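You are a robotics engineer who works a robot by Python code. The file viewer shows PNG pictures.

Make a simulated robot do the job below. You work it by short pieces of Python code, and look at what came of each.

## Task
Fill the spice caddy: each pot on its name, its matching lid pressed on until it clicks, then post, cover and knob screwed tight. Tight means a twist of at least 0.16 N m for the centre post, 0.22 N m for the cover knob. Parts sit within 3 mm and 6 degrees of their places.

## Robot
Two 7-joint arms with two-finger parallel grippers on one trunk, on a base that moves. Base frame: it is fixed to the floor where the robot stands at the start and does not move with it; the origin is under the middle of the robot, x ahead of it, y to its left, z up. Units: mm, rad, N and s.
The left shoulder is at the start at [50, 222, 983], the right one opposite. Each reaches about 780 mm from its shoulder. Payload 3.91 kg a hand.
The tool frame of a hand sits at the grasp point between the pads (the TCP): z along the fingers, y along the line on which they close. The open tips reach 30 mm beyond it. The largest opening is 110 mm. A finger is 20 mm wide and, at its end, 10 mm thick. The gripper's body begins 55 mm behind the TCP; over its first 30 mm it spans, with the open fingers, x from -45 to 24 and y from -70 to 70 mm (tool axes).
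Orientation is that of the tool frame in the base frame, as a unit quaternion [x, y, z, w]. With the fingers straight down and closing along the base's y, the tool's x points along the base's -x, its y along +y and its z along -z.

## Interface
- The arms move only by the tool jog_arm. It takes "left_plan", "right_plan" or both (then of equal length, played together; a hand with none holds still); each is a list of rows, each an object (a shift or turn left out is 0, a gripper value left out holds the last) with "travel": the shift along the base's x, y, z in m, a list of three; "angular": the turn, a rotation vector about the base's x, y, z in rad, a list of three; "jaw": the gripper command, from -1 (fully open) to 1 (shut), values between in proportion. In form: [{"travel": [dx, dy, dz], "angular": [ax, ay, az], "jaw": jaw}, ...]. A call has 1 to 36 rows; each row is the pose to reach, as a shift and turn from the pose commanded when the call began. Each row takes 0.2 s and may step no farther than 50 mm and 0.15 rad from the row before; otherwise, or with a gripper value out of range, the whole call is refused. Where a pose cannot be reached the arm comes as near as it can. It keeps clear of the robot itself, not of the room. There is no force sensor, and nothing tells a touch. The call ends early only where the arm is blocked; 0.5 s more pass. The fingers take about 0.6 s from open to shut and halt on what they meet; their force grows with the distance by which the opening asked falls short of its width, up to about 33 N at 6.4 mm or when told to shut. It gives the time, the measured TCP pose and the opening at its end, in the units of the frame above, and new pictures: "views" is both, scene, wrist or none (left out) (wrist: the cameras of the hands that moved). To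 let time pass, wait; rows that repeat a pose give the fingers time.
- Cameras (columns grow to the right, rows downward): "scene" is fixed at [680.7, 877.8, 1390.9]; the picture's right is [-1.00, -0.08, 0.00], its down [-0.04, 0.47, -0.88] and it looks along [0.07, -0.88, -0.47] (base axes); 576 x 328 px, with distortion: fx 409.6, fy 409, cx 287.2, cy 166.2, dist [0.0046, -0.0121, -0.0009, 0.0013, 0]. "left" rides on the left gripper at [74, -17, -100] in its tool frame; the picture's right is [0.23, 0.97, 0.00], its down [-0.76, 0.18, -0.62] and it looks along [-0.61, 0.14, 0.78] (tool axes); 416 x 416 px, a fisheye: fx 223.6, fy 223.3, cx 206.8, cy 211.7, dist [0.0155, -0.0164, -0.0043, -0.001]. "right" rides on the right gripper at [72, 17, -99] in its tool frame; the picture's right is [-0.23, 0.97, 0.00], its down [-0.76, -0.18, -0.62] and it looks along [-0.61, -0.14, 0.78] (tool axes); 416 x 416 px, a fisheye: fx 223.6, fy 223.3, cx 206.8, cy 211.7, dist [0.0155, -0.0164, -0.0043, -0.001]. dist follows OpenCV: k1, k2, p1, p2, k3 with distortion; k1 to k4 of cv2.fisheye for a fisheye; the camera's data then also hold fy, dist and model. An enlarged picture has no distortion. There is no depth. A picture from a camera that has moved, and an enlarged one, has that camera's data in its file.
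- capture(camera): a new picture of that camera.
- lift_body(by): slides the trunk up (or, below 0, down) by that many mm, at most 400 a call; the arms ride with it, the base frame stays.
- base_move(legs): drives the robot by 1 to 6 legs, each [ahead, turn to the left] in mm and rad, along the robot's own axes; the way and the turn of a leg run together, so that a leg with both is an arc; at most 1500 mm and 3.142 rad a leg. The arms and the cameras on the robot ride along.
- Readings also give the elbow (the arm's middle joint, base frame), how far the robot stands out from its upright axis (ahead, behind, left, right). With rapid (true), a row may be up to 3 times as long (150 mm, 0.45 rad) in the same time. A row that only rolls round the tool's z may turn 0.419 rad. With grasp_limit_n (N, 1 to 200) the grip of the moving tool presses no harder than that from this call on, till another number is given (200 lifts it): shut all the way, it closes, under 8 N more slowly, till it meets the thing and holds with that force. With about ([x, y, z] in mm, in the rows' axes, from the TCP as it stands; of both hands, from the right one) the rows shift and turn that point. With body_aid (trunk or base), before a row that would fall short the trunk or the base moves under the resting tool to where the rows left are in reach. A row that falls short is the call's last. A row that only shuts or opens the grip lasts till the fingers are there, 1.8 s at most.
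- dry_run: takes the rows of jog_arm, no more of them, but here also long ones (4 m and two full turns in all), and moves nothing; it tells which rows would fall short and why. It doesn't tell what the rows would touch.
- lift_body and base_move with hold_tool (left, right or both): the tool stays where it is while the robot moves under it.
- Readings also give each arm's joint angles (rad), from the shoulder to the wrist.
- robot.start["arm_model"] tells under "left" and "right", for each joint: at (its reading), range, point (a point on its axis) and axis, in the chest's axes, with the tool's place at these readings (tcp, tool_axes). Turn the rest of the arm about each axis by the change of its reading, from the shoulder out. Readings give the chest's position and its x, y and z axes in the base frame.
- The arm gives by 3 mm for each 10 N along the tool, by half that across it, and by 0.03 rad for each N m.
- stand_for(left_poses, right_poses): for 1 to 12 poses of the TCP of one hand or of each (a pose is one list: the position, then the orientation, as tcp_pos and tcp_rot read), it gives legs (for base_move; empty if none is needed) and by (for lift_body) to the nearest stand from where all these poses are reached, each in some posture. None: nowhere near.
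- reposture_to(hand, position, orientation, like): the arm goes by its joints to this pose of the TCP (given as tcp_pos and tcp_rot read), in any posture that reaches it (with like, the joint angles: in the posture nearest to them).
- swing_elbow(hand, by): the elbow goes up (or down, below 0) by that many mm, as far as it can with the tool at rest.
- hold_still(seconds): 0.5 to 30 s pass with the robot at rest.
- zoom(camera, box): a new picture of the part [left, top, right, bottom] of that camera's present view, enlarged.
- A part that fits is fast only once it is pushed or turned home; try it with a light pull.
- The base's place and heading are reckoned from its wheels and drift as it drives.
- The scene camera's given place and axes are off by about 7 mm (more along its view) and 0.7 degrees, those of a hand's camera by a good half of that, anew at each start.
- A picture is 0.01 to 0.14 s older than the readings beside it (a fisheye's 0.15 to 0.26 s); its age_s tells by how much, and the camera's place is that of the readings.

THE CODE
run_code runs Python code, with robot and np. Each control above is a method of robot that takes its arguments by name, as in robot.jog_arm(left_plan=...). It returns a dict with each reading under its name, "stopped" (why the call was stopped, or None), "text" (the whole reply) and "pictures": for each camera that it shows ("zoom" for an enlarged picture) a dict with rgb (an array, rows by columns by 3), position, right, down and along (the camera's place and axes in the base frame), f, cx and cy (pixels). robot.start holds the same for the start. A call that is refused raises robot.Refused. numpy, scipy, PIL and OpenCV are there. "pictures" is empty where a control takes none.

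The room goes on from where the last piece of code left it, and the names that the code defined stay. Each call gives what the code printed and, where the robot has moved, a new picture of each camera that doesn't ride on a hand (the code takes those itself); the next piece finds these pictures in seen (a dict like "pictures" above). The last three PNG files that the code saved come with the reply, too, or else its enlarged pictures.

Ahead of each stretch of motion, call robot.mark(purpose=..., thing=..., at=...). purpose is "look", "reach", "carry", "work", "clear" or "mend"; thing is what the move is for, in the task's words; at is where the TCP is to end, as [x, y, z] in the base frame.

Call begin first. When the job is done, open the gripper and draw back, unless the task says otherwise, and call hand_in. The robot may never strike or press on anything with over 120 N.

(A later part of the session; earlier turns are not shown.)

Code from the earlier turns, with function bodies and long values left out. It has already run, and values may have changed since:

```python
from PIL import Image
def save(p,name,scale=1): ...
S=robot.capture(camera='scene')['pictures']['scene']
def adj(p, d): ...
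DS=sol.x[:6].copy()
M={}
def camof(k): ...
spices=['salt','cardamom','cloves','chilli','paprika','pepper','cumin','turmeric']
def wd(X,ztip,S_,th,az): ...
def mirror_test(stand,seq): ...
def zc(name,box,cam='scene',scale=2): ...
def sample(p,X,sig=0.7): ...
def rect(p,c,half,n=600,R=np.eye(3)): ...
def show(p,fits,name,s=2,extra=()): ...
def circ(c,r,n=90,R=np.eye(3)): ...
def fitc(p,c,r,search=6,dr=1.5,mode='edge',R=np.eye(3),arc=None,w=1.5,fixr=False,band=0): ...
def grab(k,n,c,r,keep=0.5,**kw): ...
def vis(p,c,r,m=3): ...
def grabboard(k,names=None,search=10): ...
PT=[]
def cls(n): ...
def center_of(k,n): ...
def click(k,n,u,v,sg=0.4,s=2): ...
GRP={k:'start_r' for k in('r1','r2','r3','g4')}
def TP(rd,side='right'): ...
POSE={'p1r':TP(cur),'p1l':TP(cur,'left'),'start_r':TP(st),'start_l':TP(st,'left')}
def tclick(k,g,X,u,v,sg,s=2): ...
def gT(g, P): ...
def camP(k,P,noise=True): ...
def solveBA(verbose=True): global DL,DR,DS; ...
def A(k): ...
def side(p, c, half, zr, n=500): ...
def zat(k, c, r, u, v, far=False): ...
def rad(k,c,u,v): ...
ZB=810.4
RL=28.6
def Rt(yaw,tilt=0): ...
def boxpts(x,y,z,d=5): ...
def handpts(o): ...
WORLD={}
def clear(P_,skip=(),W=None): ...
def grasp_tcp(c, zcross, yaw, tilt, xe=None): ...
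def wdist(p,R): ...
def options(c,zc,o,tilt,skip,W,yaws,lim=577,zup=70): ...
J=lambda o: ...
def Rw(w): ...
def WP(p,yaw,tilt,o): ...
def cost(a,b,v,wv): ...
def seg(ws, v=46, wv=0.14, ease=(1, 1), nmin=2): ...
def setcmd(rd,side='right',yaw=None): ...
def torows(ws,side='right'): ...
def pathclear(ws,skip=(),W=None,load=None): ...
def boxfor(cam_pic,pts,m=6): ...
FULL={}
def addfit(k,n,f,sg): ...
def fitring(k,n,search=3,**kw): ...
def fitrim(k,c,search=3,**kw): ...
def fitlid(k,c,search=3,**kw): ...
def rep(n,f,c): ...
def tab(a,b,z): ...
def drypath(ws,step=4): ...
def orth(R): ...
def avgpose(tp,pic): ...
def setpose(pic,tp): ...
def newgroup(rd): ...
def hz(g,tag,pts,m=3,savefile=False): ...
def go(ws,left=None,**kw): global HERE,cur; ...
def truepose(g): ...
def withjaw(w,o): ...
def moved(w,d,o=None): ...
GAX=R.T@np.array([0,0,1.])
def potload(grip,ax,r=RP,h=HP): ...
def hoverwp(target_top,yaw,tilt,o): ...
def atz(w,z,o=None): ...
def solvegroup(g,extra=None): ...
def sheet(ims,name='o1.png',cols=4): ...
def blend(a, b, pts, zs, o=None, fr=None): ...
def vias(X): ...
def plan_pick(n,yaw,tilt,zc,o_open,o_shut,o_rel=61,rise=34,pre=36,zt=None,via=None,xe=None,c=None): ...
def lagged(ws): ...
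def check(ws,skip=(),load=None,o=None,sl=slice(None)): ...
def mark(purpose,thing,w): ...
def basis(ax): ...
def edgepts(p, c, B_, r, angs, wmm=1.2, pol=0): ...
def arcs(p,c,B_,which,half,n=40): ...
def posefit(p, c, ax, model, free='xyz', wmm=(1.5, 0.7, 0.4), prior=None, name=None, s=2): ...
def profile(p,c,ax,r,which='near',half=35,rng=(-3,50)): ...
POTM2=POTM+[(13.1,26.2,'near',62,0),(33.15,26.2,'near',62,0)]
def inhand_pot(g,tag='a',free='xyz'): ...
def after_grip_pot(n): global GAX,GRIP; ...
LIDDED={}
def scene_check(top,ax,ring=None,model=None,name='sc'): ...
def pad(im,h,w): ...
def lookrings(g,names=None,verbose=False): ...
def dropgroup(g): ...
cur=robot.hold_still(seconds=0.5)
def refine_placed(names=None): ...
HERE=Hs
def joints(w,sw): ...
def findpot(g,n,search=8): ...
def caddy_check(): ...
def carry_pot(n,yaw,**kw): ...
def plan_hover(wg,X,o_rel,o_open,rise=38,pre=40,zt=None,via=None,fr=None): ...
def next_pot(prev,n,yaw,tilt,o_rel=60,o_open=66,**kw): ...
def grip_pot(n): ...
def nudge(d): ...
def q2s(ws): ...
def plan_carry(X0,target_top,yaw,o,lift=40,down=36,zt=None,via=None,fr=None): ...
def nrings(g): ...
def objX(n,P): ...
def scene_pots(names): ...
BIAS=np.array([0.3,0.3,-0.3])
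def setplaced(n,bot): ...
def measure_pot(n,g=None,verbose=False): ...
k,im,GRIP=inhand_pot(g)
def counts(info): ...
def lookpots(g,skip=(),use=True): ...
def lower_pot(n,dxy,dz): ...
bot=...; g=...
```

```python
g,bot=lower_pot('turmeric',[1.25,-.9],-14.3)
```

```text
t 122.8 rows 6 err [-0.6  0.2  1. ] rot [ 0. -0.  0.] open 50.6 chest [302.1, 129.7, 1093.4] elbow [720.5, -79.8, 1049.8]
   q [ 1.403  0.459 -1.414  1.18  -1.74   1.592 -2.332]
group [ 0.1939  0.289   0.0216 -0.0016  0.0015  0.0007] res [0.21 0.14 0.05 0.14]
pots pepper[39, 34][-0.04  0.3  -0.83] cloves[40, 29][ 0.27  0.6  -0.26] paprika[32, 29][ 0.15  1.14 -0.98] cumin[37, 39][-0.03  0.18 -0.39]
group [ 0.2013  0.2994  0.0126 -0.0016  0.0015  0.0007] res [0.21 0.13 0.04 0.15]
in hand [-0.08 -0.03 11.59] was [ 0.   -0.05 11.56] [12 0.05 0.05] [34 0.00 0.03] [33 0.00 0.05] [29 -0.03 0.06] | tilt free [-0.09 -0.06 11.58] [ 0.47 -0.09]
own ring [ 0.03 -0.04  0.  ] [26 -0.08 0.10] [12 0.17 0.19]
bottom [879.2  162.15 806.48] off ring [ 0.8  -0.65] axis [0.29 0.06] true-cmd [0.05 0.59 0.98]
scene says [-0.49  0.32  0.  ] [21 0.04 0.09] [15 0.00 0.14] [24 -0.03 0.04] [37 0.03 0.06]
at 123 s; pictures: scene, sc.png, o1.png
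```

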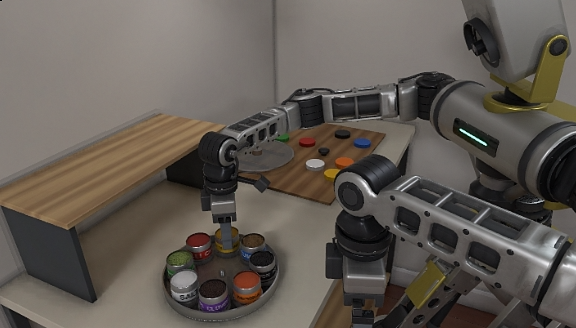

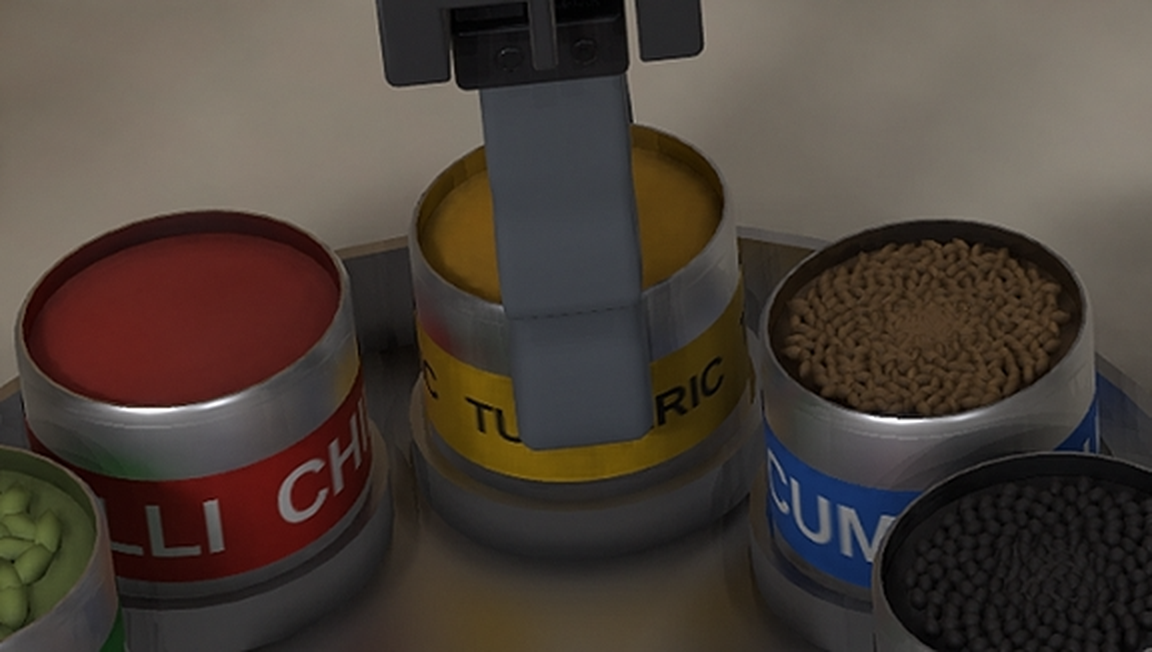

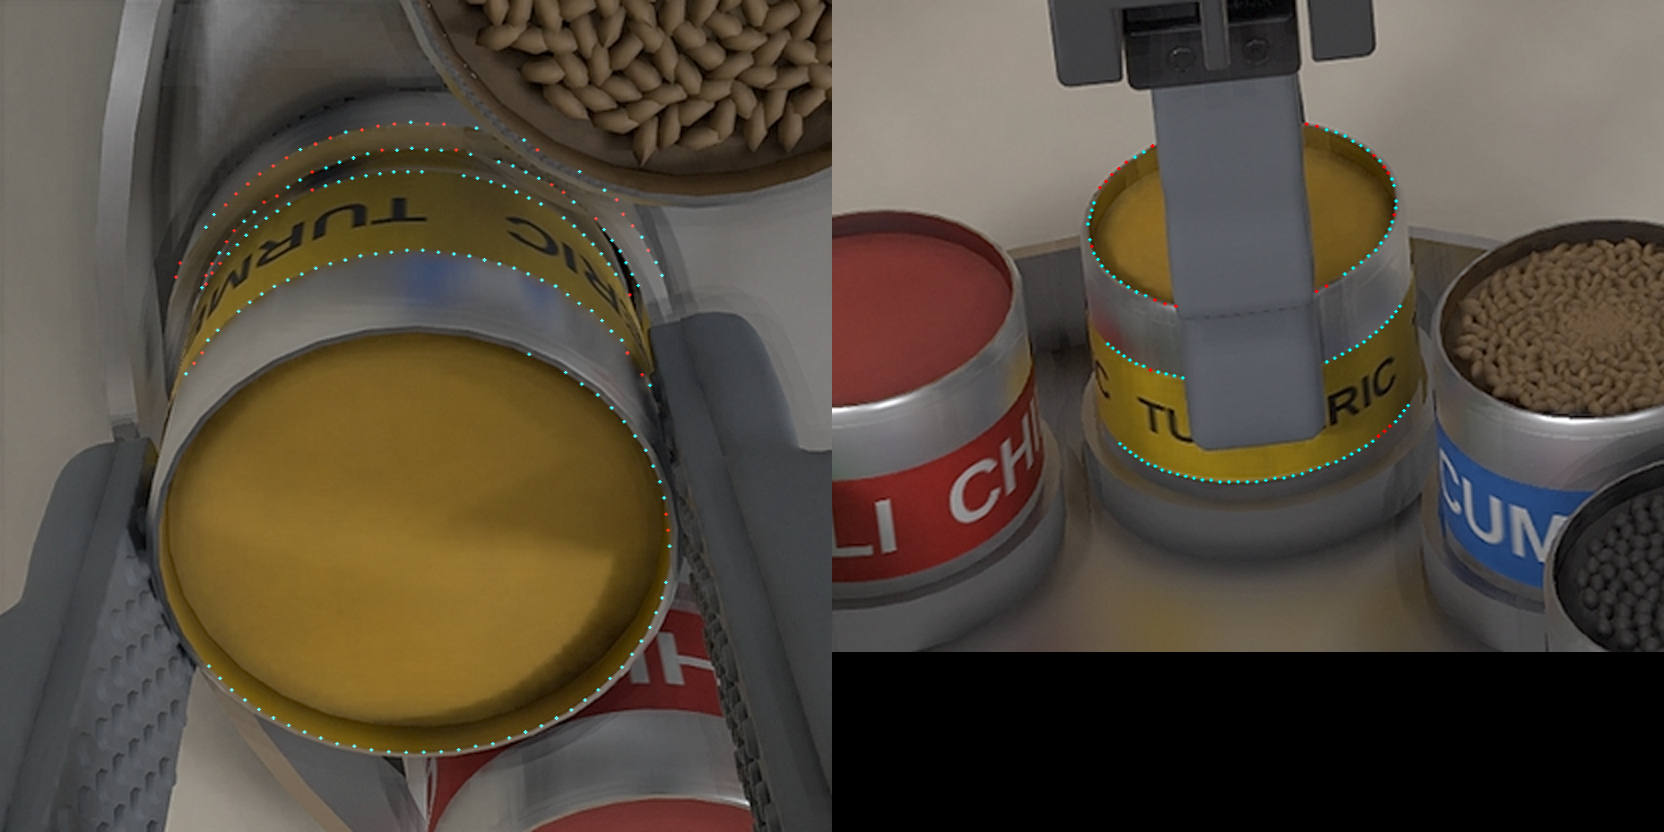

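```python
setplaced('turmeric',bot);M['turmeric@'][:2]=[878.9,162.3]
ZLT=821.86;ZLS=854.0
for n in spices: WORLD['L'+n]=(M['L'+n][:2].copy(),RL,ZLT)
def zcross(zbot,tilt):
    th=np.radians(tilt);xe=np.clip(tilt/5,-4,4);return zbot+1.6+(10-abs(xe))*abs(np.sin(th))
def lidopts(order):
    W=dict(WORLD)
    for n in order:
        for tl in(0,4,8,12,16,20,23,26,29,32):
            a_=[o for o in options(M['L'+n],zcross(ZB,tl),68,tl,('L'+n,),W,range(-150,31,10),lim=579,zup=55) if o[2]>4]
            b_=[o for o in options(M[n+'@'],zcross(ZLS-12,tl),64,tl,(n,),W,range(-145,61,5),lim=579,zup=40) if o[2]>2.5]
            if a_ and b_: print(n,tl,'pick',[(o[0],o[1]) for o in a_][::3],'\n    place',[(o[0],o[1],float(o[2])) for o in b_]);break
        else: print(n,'none')
        W[n]=(M[n+'@'][:2],RL,ZLS);W.pop('L'+n)
lidopts(['turmeric','salt','cardamom','cloves','chilli','paprika','pepper','cumin'])
lidopts(['turmeric','cardamom','salt'])
```

```text
turmeric 0 pick [(-150, 250), (-120, 250), (-90, 250), (-60, 250), (-30, 250), (0, 250), (30, 250)] 
    place [(-145, 507, 3.1), (-25, 507, 3.6), (-20, 507, 7.1), (-15, 507, 10.7), (-10, 507, 14.2), (-5, 507, 17.2), (0, 507, 17.6), (5, 507, 17.6), (10, 507, 17.6), (15, 507, 16.9), (20, 507, 13.4), (25, 507, 9.8), (30, 507, 6.3), (35, 507, 3.1)]
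salt 29 pick [(-150, 389), (-120, 343), (-90, 291), (-60, 249), (-30, 235), (0, 257), (30, 303)] 
    place [(-20, 577, 6.4), (-15, 569, 3.1)]
cardamom none
cloves 29 pick [(-70, 576), (-40, 573)] 
    place [(-25, 561, 5.1), (-20, 553, 7.8), (-15, 544, 11.1), (-10, 536, 14.0), (-5, 529, 16.8), (0, 522, 17.6), (5, 515, 17.6), (10, 509, 15.1), (15, 504, 12.0), (20, 500, 8.5), (25, 496, 5.0)]
chilli 0 pick [(-150, 462), (-120, 462), (-90, 462), (-60, 462), (-30, 462), (0, 462), (30, 462)] 
    place [(-145, 570, 7.3), (-140, 570, 13.0), (-135, 570, 17.6), (-130, 570, 17.6), (-125, 570, 16.7), (-120, 570, 13.9), (-115, 570, 10.7), (-110, 570, 7.1), (-105, 570, 3.5), (20, 570, 2.8), (25, 570, 6.3), (30, 570, 9.9), (35, 570, 13.3), (40, 570, 16.3), (45, 570, 17.3), (50, 570, 17.6), (55, 570, 16.7), (60, 570, 13.9)]
paprika 0 pick [(-150, 271), (-120, 271), (-90, 271), (-60, 271), (-30, 271), (0, 271), (30, 271)] 
    place [(-145, 531, 15.3), (-140, 531, 17.6), (-135, 531, 17.6), (-130, 531, 17.6), (-125, 531, 17.2), (-120, 531, 14.3), (-115, 531, 11.0), (-110, 531, 7.3), (-105, 531, 3.8), (20, 531, 4.8), (25, 531, 8.2), (30, 531, 11.8), (35, 531, 15.3), (40, 531, 17.6), (45, 531, 17.6), (50, 531, 17.6), (55, 531, 17.2), (60, 531, 14.3)]
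pepper 0 pick [(-150, 462), (-120, 462), (-90, 462), (-60, 462), (-30, 462), (0, 462), (30, 462)] 
    place [(-115, 476, 4.1), (-110, 476, 7.6), (-105, 476, 11.2), (-100, 476, 14.7), (-95, 476, 17.6), (-90, 476, 17.6), (-85, 476, 17.6), (-80, 476, 17.5), (-75, 476, 14.6), (-70, 476, 11.4), (-65, 476, 7.7), (-60, 476, 4.2)]
cumin 0 pick [(-150, 371), (-120, 371), (-90, 371), (-60, 371), (-30, 371), (0, 371), (30, 371)] 
    place [(-70, 465, 3.9), (-65, 465, 7.4), (-60, 465, 11.0), (-55, 465, 14.5), (-50, 465, 17.4), (-45, 465, 17.6), (-40, 465, 17.6), (-35, 465, 16.2), (-30, 465, 13.3), (-25, 465, 10.1), (-20, 465, 6.5), (-15, 465, 2.9)]
turmeric 0 pick [(-150, 250), (-120, 250), (-90, 250), (-60, 250), (-30, 250), (0, 250), (30, 250)] 
    place [(-145, 507, 3.1), (-25, 507, 3.6), (-20, 507, 7.1), (-15, 507, 10.7), (-10, 507, 14.2), (-5, 507, 17.2), (0, 507, 17.6), (5, 507, 17.6), (10, 507, 17.6), (15, 507, 16.9), (20, 507, 13.4), (25, 507, 9.8), (30, 507, 6.3), (35, 507, 3.1)]
cardamom none
salt 29 pick [(-150, 389), (-120, 343), (-90, 291), (-60, 249), (-30, 235), (0, 257), (30, 303)] 
    place [(-20, 577, 3.6)]
at 123 s; pictures: none, as the robot has not moved
```

```python
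def goto_lid(prevname,n,yaw,tilt,o_rel,o_open=70,pre=30,**kw):
    p,_=grasp_tcp(M['L'+n],zcross(ZB,tilt),np.radians(yaw),np.radians(tilt));wg=WP(p-BIAS,yaw,tilt,o_open)
    ws=plan_hover(wg,M['L'+n],o_rel,o_open,pre=pre,**kw)
    if not check(ws+[moved(wg,[0,0,14]),wg]): return False
    mark('clear',prevname,ws[2]);go(ws[:1]);mark('reach',n+' lid',wg);go(ws[1:]);return True
goto_lid('turmeric pot','turmeric',-5,0,60,via=[tab(730,280,0)])
g=newgroup(cur);c=M['Lturmeric'];k=hz(g,'r',np.vstack([circ(c,36),circ(c-[0,0,12],36)]));f=fitlid(k,c,6);rep('lid',f,c);show(A(k),[f],'o1.png',2)
scene_pots(['turmeric'])
```

```text
rows 19 clear (3.5, 'turmeric', 4) reach 245..508
every row is in reach
t 123.4 rows 1 err [ 0.9  0.  -1.5] rot [ 0. -0.  0.] open 59.8 chest [302.4, 129.8, 1093.3] elbow [719.8, -77.5, 1048.7]
   q [ 1.401  0.459 -1.414  1.182 -1.742  1.59  -2.332]
t 126.7 rows 16 err [-0.4  0.4 -0.6] rot [ 0.004 -0.004 -0.001] open 70.0 chest [302.3, 129.7, 1092.6] elbow [419.7, -360.6, 1131.0]
   q [ 1.246  2.021 -1.477  2.419 -1.63   1.33  -2.297]
lid        [ 640.41 -181.    821.86] d [ 0.68 -0.27] r 28.39 inl 0.97 rms 0.08
turmeric [-0.    0.09  0.  ] [16 0.05 0.11] [28 -0.03 0.09] [38 -0.04 0.05] [39 0.03 0.05]
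at 127 s; pictures: scene, o1.png, sp8.png
```

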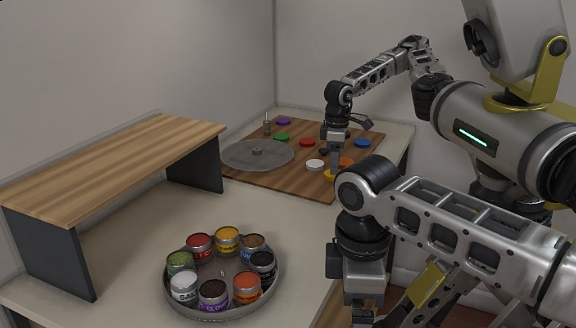

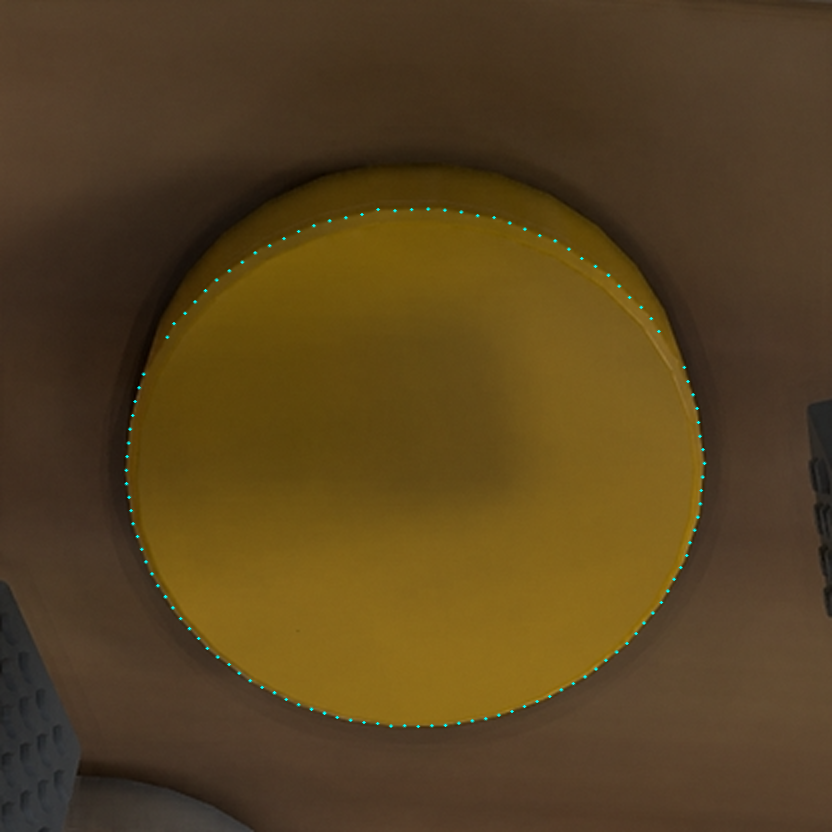

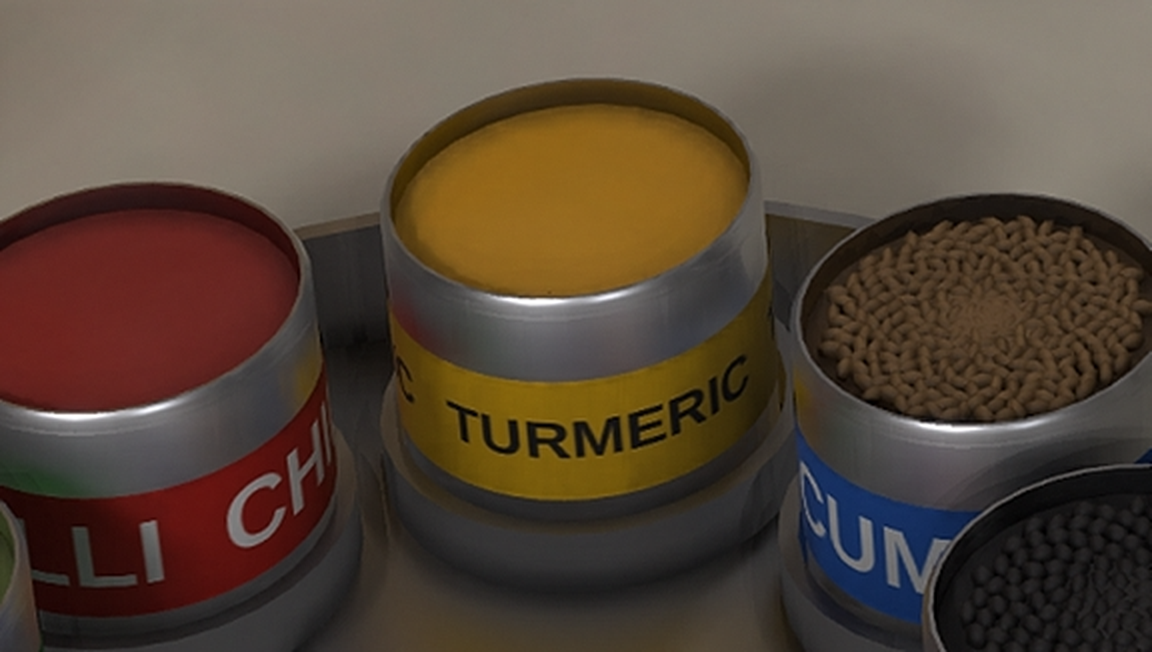

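```python
print([(float(a),b) for a,b in profile(A(k),f['c'],np.array([0,0,1.]),28.42,rng=(-4,16))])
LIDM=[(0,28.42,'near',80,0),(0,28.42,'far',85,0)];LIDM2=LIDM+[(11.4,28.42,'near',50,0)];HL=11.4
def findlid(g,n,search=8):
    c=M['L'+n];k=hz(g,'r',np.vstack([circ(c,38),circ(c-[0,0,12],38)]));f=fitc(A(k),c,28.4,search=search,dr=.6,mode='edge')
    if f is None: return None,k,None
    c2,_,info,im=posefit(A(k),f['c'],[0,0,1.],LIDM,'xyz',name='');print(n,'lid seen',c2,'d',c2-c,info,'| plane fit',f['c']-c,f['r']);return (c2 if sum(counts(info))>40 else None),k,im
def inhand_lid(g,tag='a'):
    p,R=truepose(g);c=p+R@GRIP;ax=R@GAX
    k=hz(g,tag,np.vstack([circ(c,33),circ(c-ax*48,32)]))
    c2,a2,info,im=posefit(A(k),c,ax,LIDM2,'xyz',wmm=(1.5,.8,.5,.4),name='')
    c3,a3,info3,_=posefit(A(k),c2,a2,LIDM2,'xyzt',wmm=(.6,.4))
    print('lid in hand',R.T@(c2-p),'was',GRIP,info,'| tilt free',R.T@(c3-p),np.degrees(a3[:2]));return k,im,R.T@(c2-p)
def grip_lid(n,g=None):
    global GRIP,GAX
    g=g or newgroup(cur);c2,k,im=findlid(g,n)
    if im is not None: Image.fromarray(im).save('o1.png')
    if c2 is None or np.linalg.norm(c2-M['L'+n])>5: print('NOT WHERE EXPECTED');save(FULL[g],'full.png',2);return None
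    zl=(c2[2]+ZLT)/2;o=A(k)['position'];c2=o+(c2-o)*(zl-o[2])/(c2[2]-o[2])
    p,R=POSE[g];want,_=grasp_tcp(c2,zcross(zl-HL,np.degrees(HERE[4])),HERE[3],HERE[4]);d=want-p;wg=moved(HERE,d);print('descend',d)
    go([moved(wg,[0,0,-d[2]*.7]),moved(wg,[0,0,-d[2]*.3]),moved(wg,[0,0,2]),wg])
    if cur['right_tcp_pos'][2]-HERE[2]>4: print('BLOCKED');return None
    go([withjaw(HERE,44)]);g=newgroup(cur);p,R=POSE[g];GAX=R.T@np.array([0,0,1.]);GRIP=R.T@(np.r_[c2[:2],ZLT]-p);GRIP[1]=0
    k=hz(g,'r',circ(p+R@GRIP,36));f=fitc(A(k),p+R@GRIP,28.4,search=3,dr=.5,mode='edge');GRIP=R.T@(f['c']-p)
    k,im,GRIP=inhand_lid(g);Image.fromarray(im).save('o1.png');WORLD.pop('L'+n)
    return g if abs(cur['right_opening']-56.5)<1.5 else None
g=grip_lid('turmeric',g)
```

```text
[(-3.45, 6), (-0.15, 28), (1.4, 6), (2.35, 7), (8.0, 5), (10.05, 10), (11.95, 17), (13.25, 6), (14.9, 5), (15.65, 5)]
turmeric lid seen [ 640.5  -181.08  821.55] d [ 0.76 -0.36 -0.31] [32 -0.00 0.06] [40 0.01 0.03] | plane fit [ 0.6  -0.31  0.  ] 28.373560526483324
descend [  1.16  -0.48 -30.02]
t 127.9 rows 4 err [-1.2  1.4 -1.3] rot [ 0.004 -0.004 -0.001] open 70.0 chest [302.4, 129.8, 1092.6] elbow [431.7, -357.2, 1127.2]
   q [ 1.194  1.977 -1.562  2.393 -1.723  1.229 -2.267]
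t 128.5 rows 1 err [-1.3  1.4 -1.3] rot [ 0.004 -0.004 -0.001] open 55.7 chest [302.4, 129.8, 1092.6] elbow [431.7, -357.2, 1127.2]
   q [ 1.194  1.979 -1.562  2.393 -1.724  1.229 -2.267]
lid in hand [ 0.02  0.16 19.33] was [ 0.18  0.14 18.83] [7 0.21 0.21] [35 0.01 0.06] [35 -0.03 0.06] | tilt free [ 0.15  0.14 18.94] [ 0.62 -0.27]
at 129 s; pictures: scene, o1.png
```

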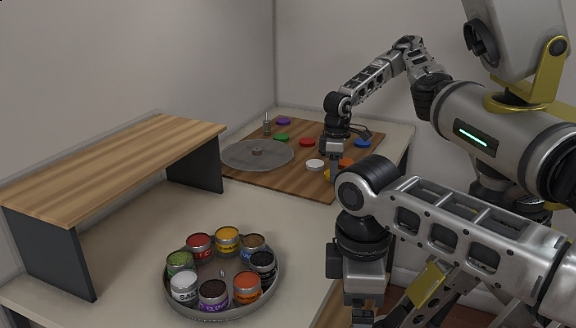

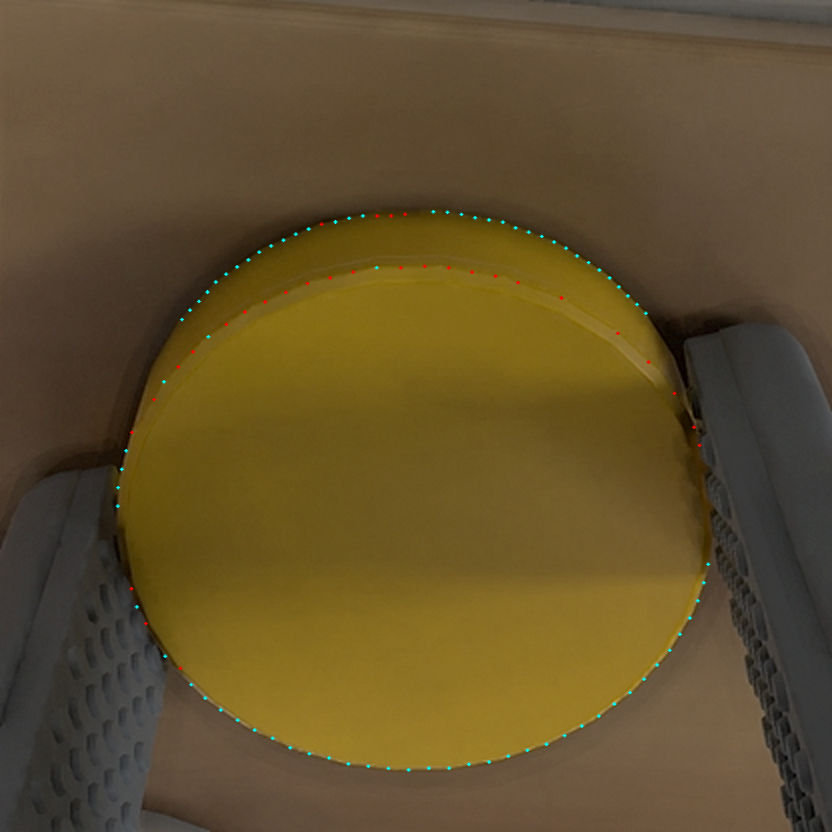

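```python
def inhand_lid(g,tag='a'):
    p,R=truepose(g);c=p+R@GRIP;ax=R@GAX
    k=hz(g,tag,np.vstack([circ(c,33),circ(c-ax*52,31)]))
    c2,a2,info,im=posefit(A(k),c,ax,LIDM,'xyz',wmm=(1.5,.8,.5,.4),name='')
    c3,a3,info3,_=posefit(A(k),c2,a2,LIDM,'xyzt',wmm=(.6,.4))
    print('lid in hand',R.T@(c2-p),'was',GRIP,info,'| tilt free',R.T@(c3-p),np.degrees(a3[:2]));return k,im,R.T@(c2-p)
k,im,GRIP=inhand_lid(g,'b')
def lidload(): return potload(GRIP,GAX,RL,11)
def carry_lid(n,yaw,zh=867,**kw):
    ws=plan_carry(M['L'+n],np.r_[M[n+'@'][:2],zh],yaw,44,lift=kw.pop('lift',50),down=kw.pop('down',24),zt=kw.pop('zt',925),**kw)
    if check(ws,load=lidload(),o=56) and caddy_check2():
        mark('carry',n+' lid',moved(ws[-1],[0,0,-12]));go(ws);return measure_lid(n)
def caddy_check2():
    zc('cd',[158,222,290,328]);d=[]
    c2,_,info,_=posefit(A('cd'),np.r_[M['stud'][:2],825.6],[0,0,1.],[(0,115.9,'near',80,0),(0,113.2,'near',60,0)],'xy',wmm=(1.2,.7,.5))
    for n in spices:
        c3,_,i3,_=posefit(A('cd'),M[n+'@'],[0,0,1.],POTM2[2:] if n in LIDDED else POTM2,'xy',wmm=(1.2,.7,.5))
        if sum(counts(i3))>25: d.append((c3-M[n+'@'])[:2])
    d=np.array(d);print('caddy wall',(c2-M['stud'])[:2],info,'pots moved',np.round(np.linalg.norm(d,axis=1),1));return len(d)>=3 and np.median(np.linalg.norm(d,axis=1))<1.2
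def measure_lid(n,g=None):
    g=g or newgroup(cur);lookpots(g,skip=(n,));looklids(g,skip=(n,))
    if any(GRP.get(o[0])==g for o in PT): solvegroup(g)
    k,im,gr=inhand_lid(g);p,R=truepose(g);ax=R@GAX
    top,_,info,_=posefit(A(k),p+R@GRIP,ax,LIDM,'xy',wmm=(1,.6,.4))
    c2,_,info,im2=posefit(A(k),M[n+'@'],[0,0,1.],POTM2[2:],'xy',wmm=(1.2,.7,.4),name='');print('own pot',c2-M[n+'@'],info)
    print('lid ref',top,'off pot',(top-ax*11-M[n+'@'])[:2],'axis',np.degrees(ax[:2]),'true-cmd',p-HERE[:3])
    i3=scene_check(top,ax,model=LIDM2);Image.fromarray(np.hstack([np.maximum(im,im2),pad(i3[:,160:992],832,832)])).save('o1.png');return g,top,c2
def looklids(g,skip=()): pass
g,top,c2=carry_lid('turmeric',14,via=[tab(730,300,0)])
```

```text
lid in hand [-0.34  0.05 19.62] was [ 0.02  0.16 19.33] [27 0.00 0.07] [36 -0.00 0.05] | tilt free [-0.3  -0.   19.54] [ 0.05 -0.23]
rows 19 clear (4.9, 'turmeric', 38) reach 245..506
every row is in reach
caddy wall [-0.19  0.42] [9 -0.22 0.22] [24 0.02 0.10] pots moved [0.5 0.3 0.3 0.4 0.2 0.5 0.3 0.1]
t 132.4 rows 19 err [ 1.2  1.1 -2.5] rot [ 0.    -0.004 -0.002] open 55.7 chest [303.3, 128.3, 1093.6] elbow [721.9, -77.6, 1056.9]
   q [ 1.422  0.463 -1.37   1.197 -1.745  1.644 -2.323]
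group [-0.703  -0.1742  1.1522 -0.0006  0.0012  0.0013] res [0.17 0.09 0.03 0.16]
pots pepper[35, 27][-0.02  0.35 -0.96] cloves[40, 40][ 0.46  0.98 -0.74] cumin[38, 40][-0.04  0.2  -0.39]
group [-0.6901 -0.1748  1.13   -0.0005  0.0011  0.0012] res [0.18 0.09 0.16]
lid in hand [-0.42  0.03 19.77] was [-0.34  0.05 19.62] [25 -0.03 0.12] [30 0.00 0.05] | tilt free [-0.27  0.03 19.6 ] [ 0.3 -0.2]
own pot [0.28 0.08 0.  ] [37 0.01 0.06] [25 -0.03 0.07]
lid ref [879.07 162.75 866.24] off pot [0.16 0.41] axis [0.03 0.24] true-cmd [ 0.52  0.76 -1.06]
scene says [-0.58  0.93 -0.  ] [9 -0.01 0.10] [14 -0.10 0.14] [21 -0.04 0.06]
at 132 s; pictures: scene, cd.png, sc.png, o1.png
```

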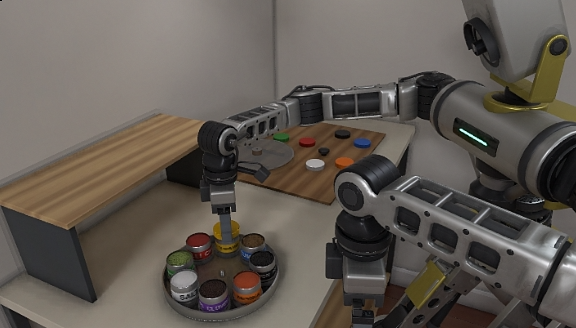

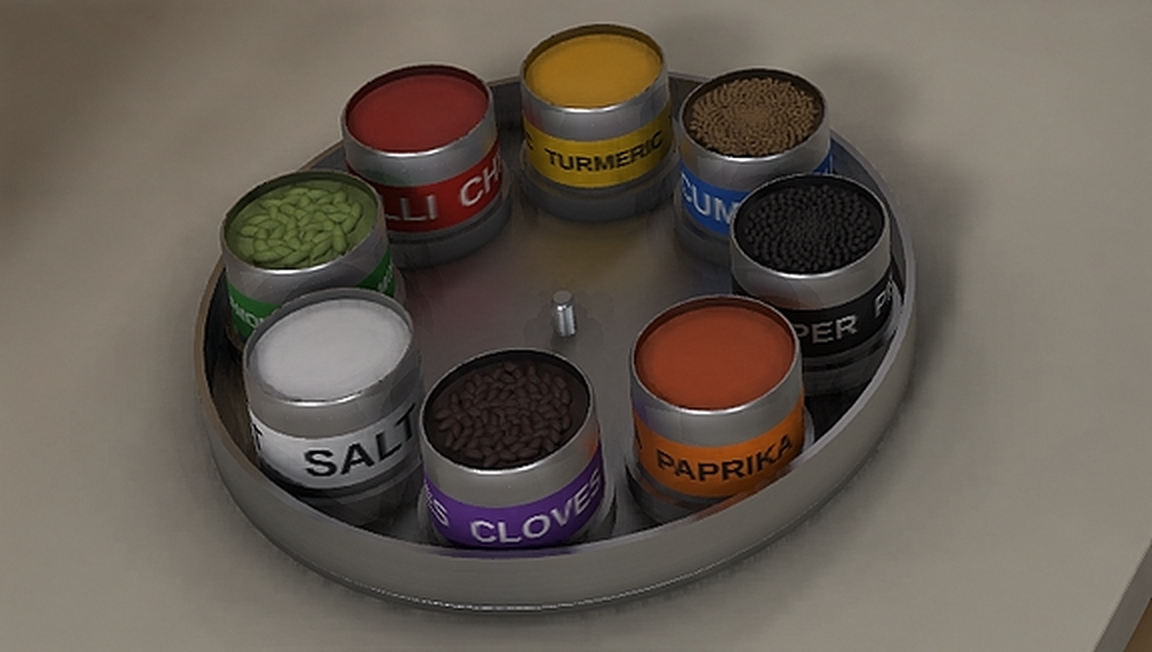

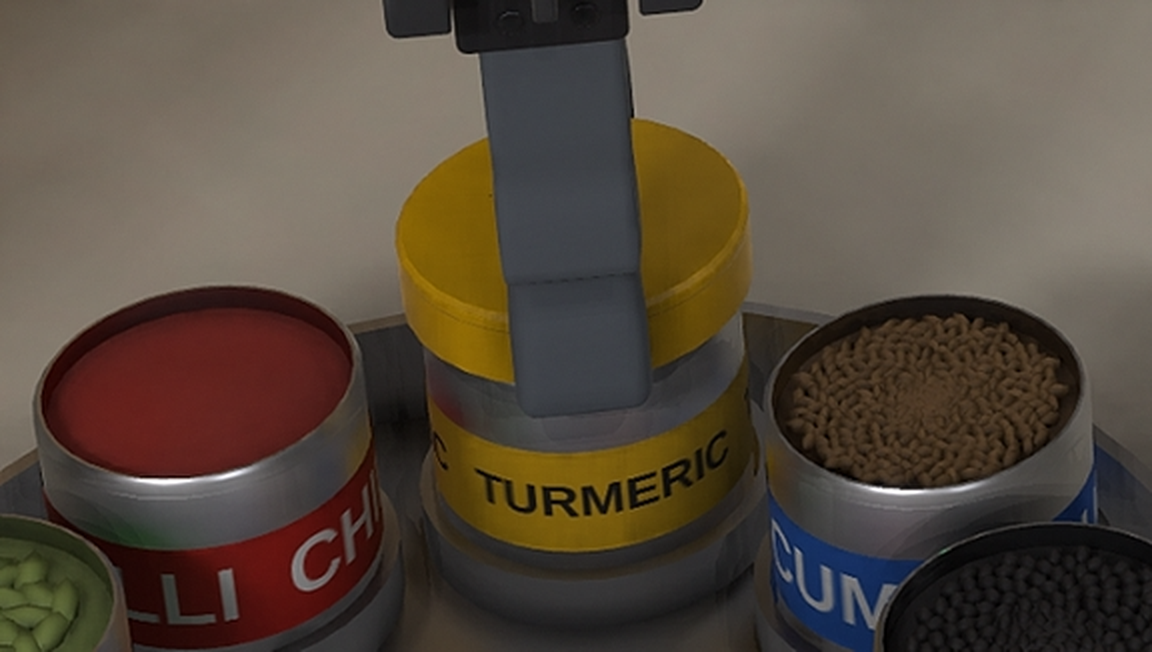

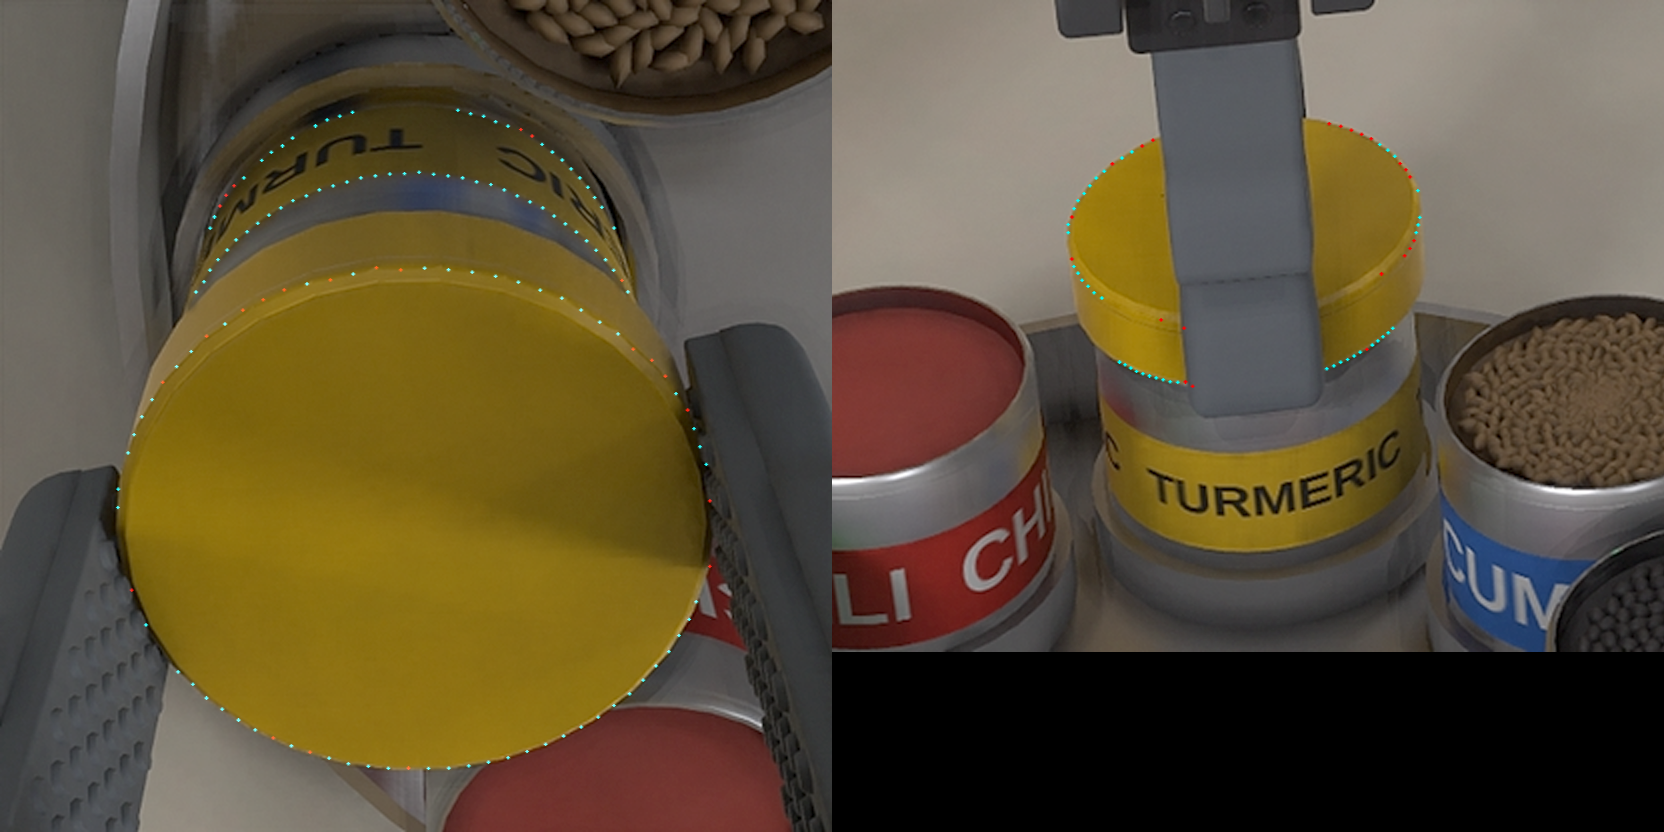

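View /tmp/o1.png

```text
The path /tmp/o1.png does not exist. Please provide a valid path.
```

```python
import inspect
import os;print(os.getcwd())
W0=HERE.copy()
mark('work','turmeric lid',moved(W0,[0,0,-18]))
go([moved(W0,[0,0,-4]),moved(W0,[0,0,-8]),moved(W0,[0,0,-11.5]),moved(W0,[0,0,-14]),moved(W0,[0,0,-14])])
def lidstate(n,sc=True):
    g=newgroup(cur);lookpots(g,skip=(n,));looklids(g,skip=(n,))
    k,im,gr=inhand_lid(g);p,R=truepose(g);top=p+R@gr
    print('lid ref',top,'off pot',(top-M[n+'@'])[:2],'true-cmd',p-HERE[:3],'read-cmd',POSE[g][0]-HERE[:3])
    pf=adj(S,DS);b=boxfor(pf,np.vstack([circ(top+[0,0,10],36),circ(top-[0,0,52],36)]),2);zc('sc',b)
    c2,a2,info,i3=posefit(A('sc'),top,[0,0,1.],LIDM2,'xyz',wmm=(1.2,.7,.4),name='');print('scene says',c2-top,info)
    Image.fromarray(np.hstack([im,pad(i3[:,160:992],832,832)])).save('o1.png');return g,top
g,top=lidstate('turmeric')
```

```text
/workdir/runs/start0
t 133.5 rows 5 err [1.1 0.8 0.9] rot [ 0.001 -0.006 -0.002] open 55.7 chest [303.0, 128.2, 1093.7] elbow [721.7, -81.3, 1051.4]
   q [ 1.403  0.461 -1.379  1.192 -1.756  1.621 -2.327]
group [-0.8371  0.4443  0.7014 -0.0008  0.0012  0.002 ] res [0.16 0.1  0.08 0.15]
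pots pepper[38, 37][-0.05  0.26 -0.75] cloves[40, 40][ 0.42  0.9  -0.59] cumin[35, 38][-0.07  0.15 -0.23]
lid in hand [-0.27  0.06 19.54] was [-0.34  0.05 19.62] [22 -0.01 0.12] [31 0.00 0.05] | tilt free [-0.25 -0.05 19.49] [ 0.17 -0.43]
lid ref [879.08 162.94 855.14] off pot [0.18 0.64] true-cmd [0.51 0.96 1.75] read-cmd [1.35 0.52 1.05]
scene says [-1.03  3.18  1.26] [5 0.18 0.27] [10 0.01 0.21] [20 -0.01 0.08]
at 134 s; pictures: scene, sc.png, o1.png
```

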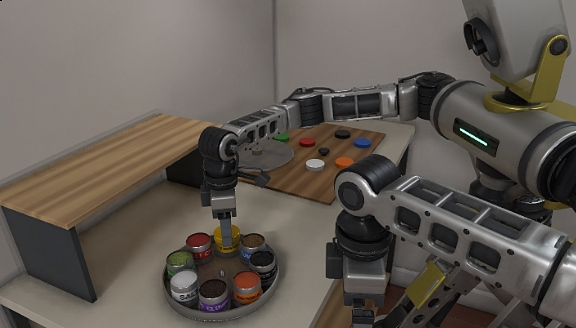

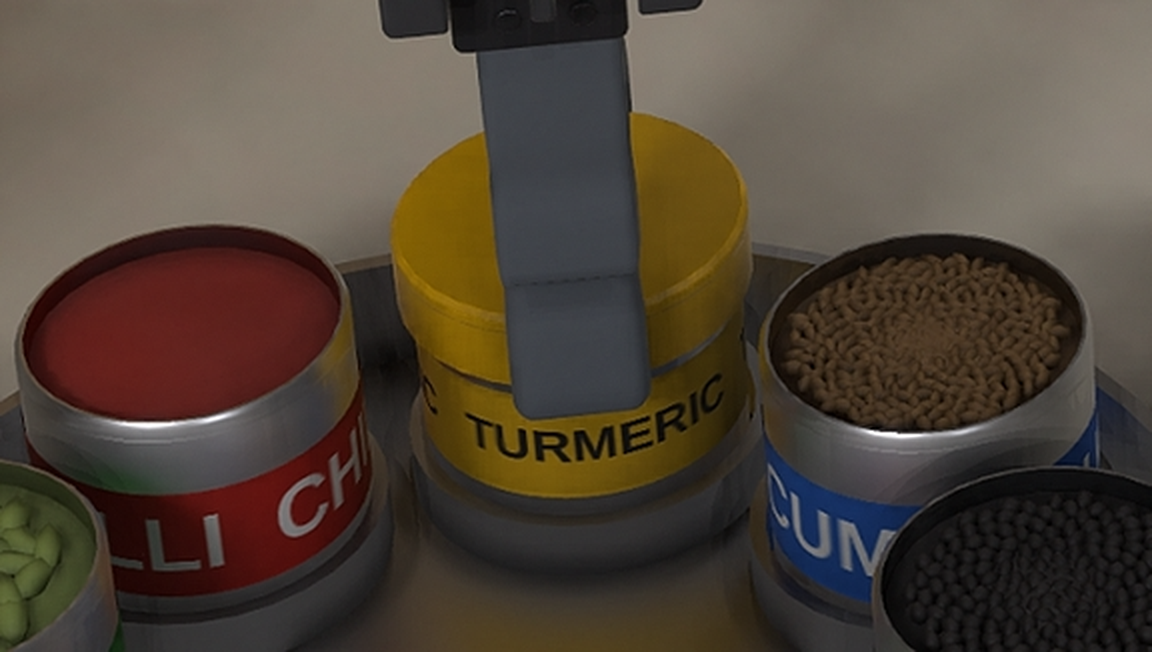

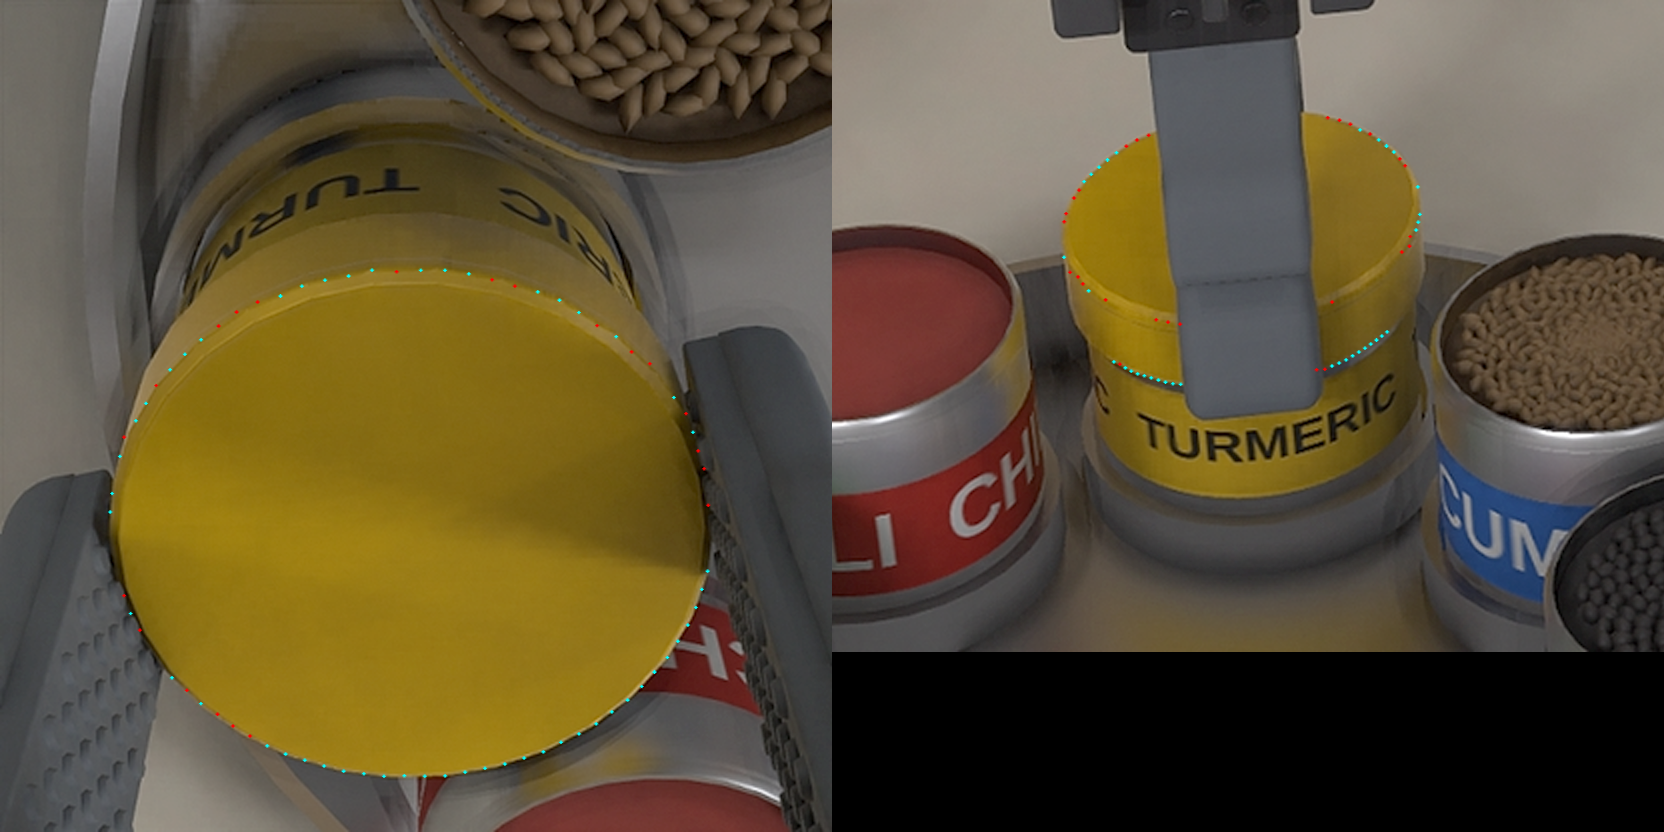

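```python
go([moved(W0,[0,0,-17.5]),moved(W0,[0,0,-21]),moved(W0,[0,0,-21]),moved(W0,[0,0,-21])])
g,top=lidstate('turmeric')
```

```text
t 134.4 rows 4 err [0.9 0.7 7.7] rot [ 0.005 -0.007  0.   ] open 55.7 chest [301.5, 127.6, 1094.4] elbow [716.4, -80.0, 1049.9]
   q [ 1.401  0.464 -1.377  1.196 -1.759  1.616 -2.327]
group [-0.8557  0.0102  0.1303 -0.0008  0.0008  0.0004] res [0.17 0.07 0.03 0.11]
pots pepper[38, 37][-0.02  0.26 -0.74] cloves[40, 39][ 0.45  0.92 -0.65] cumin[36, 40][ 0.01  0.15 -0.23]
lid in hand [-0.28  0.03 19.58] was [-0.34  0.05 19.62] [27 0.01 0.10] [32 -0.00 0.05] | tilt free [-0.29 -0.03 19.55] [-0.03 -0.45]
lid ref [879.12 162.76 854.09] off pot [0.22 0.46] true-cmd [0.46 0.75 7.75] read-cmd [1.31 0.74 7.62]
scene says [-1.48  3.56  2.02] [5 0.27 0.27] [14 0.04 0.13] [13 -0.09 0.13]
at 134 s; pictures: scene, sc.png, o1.png
```

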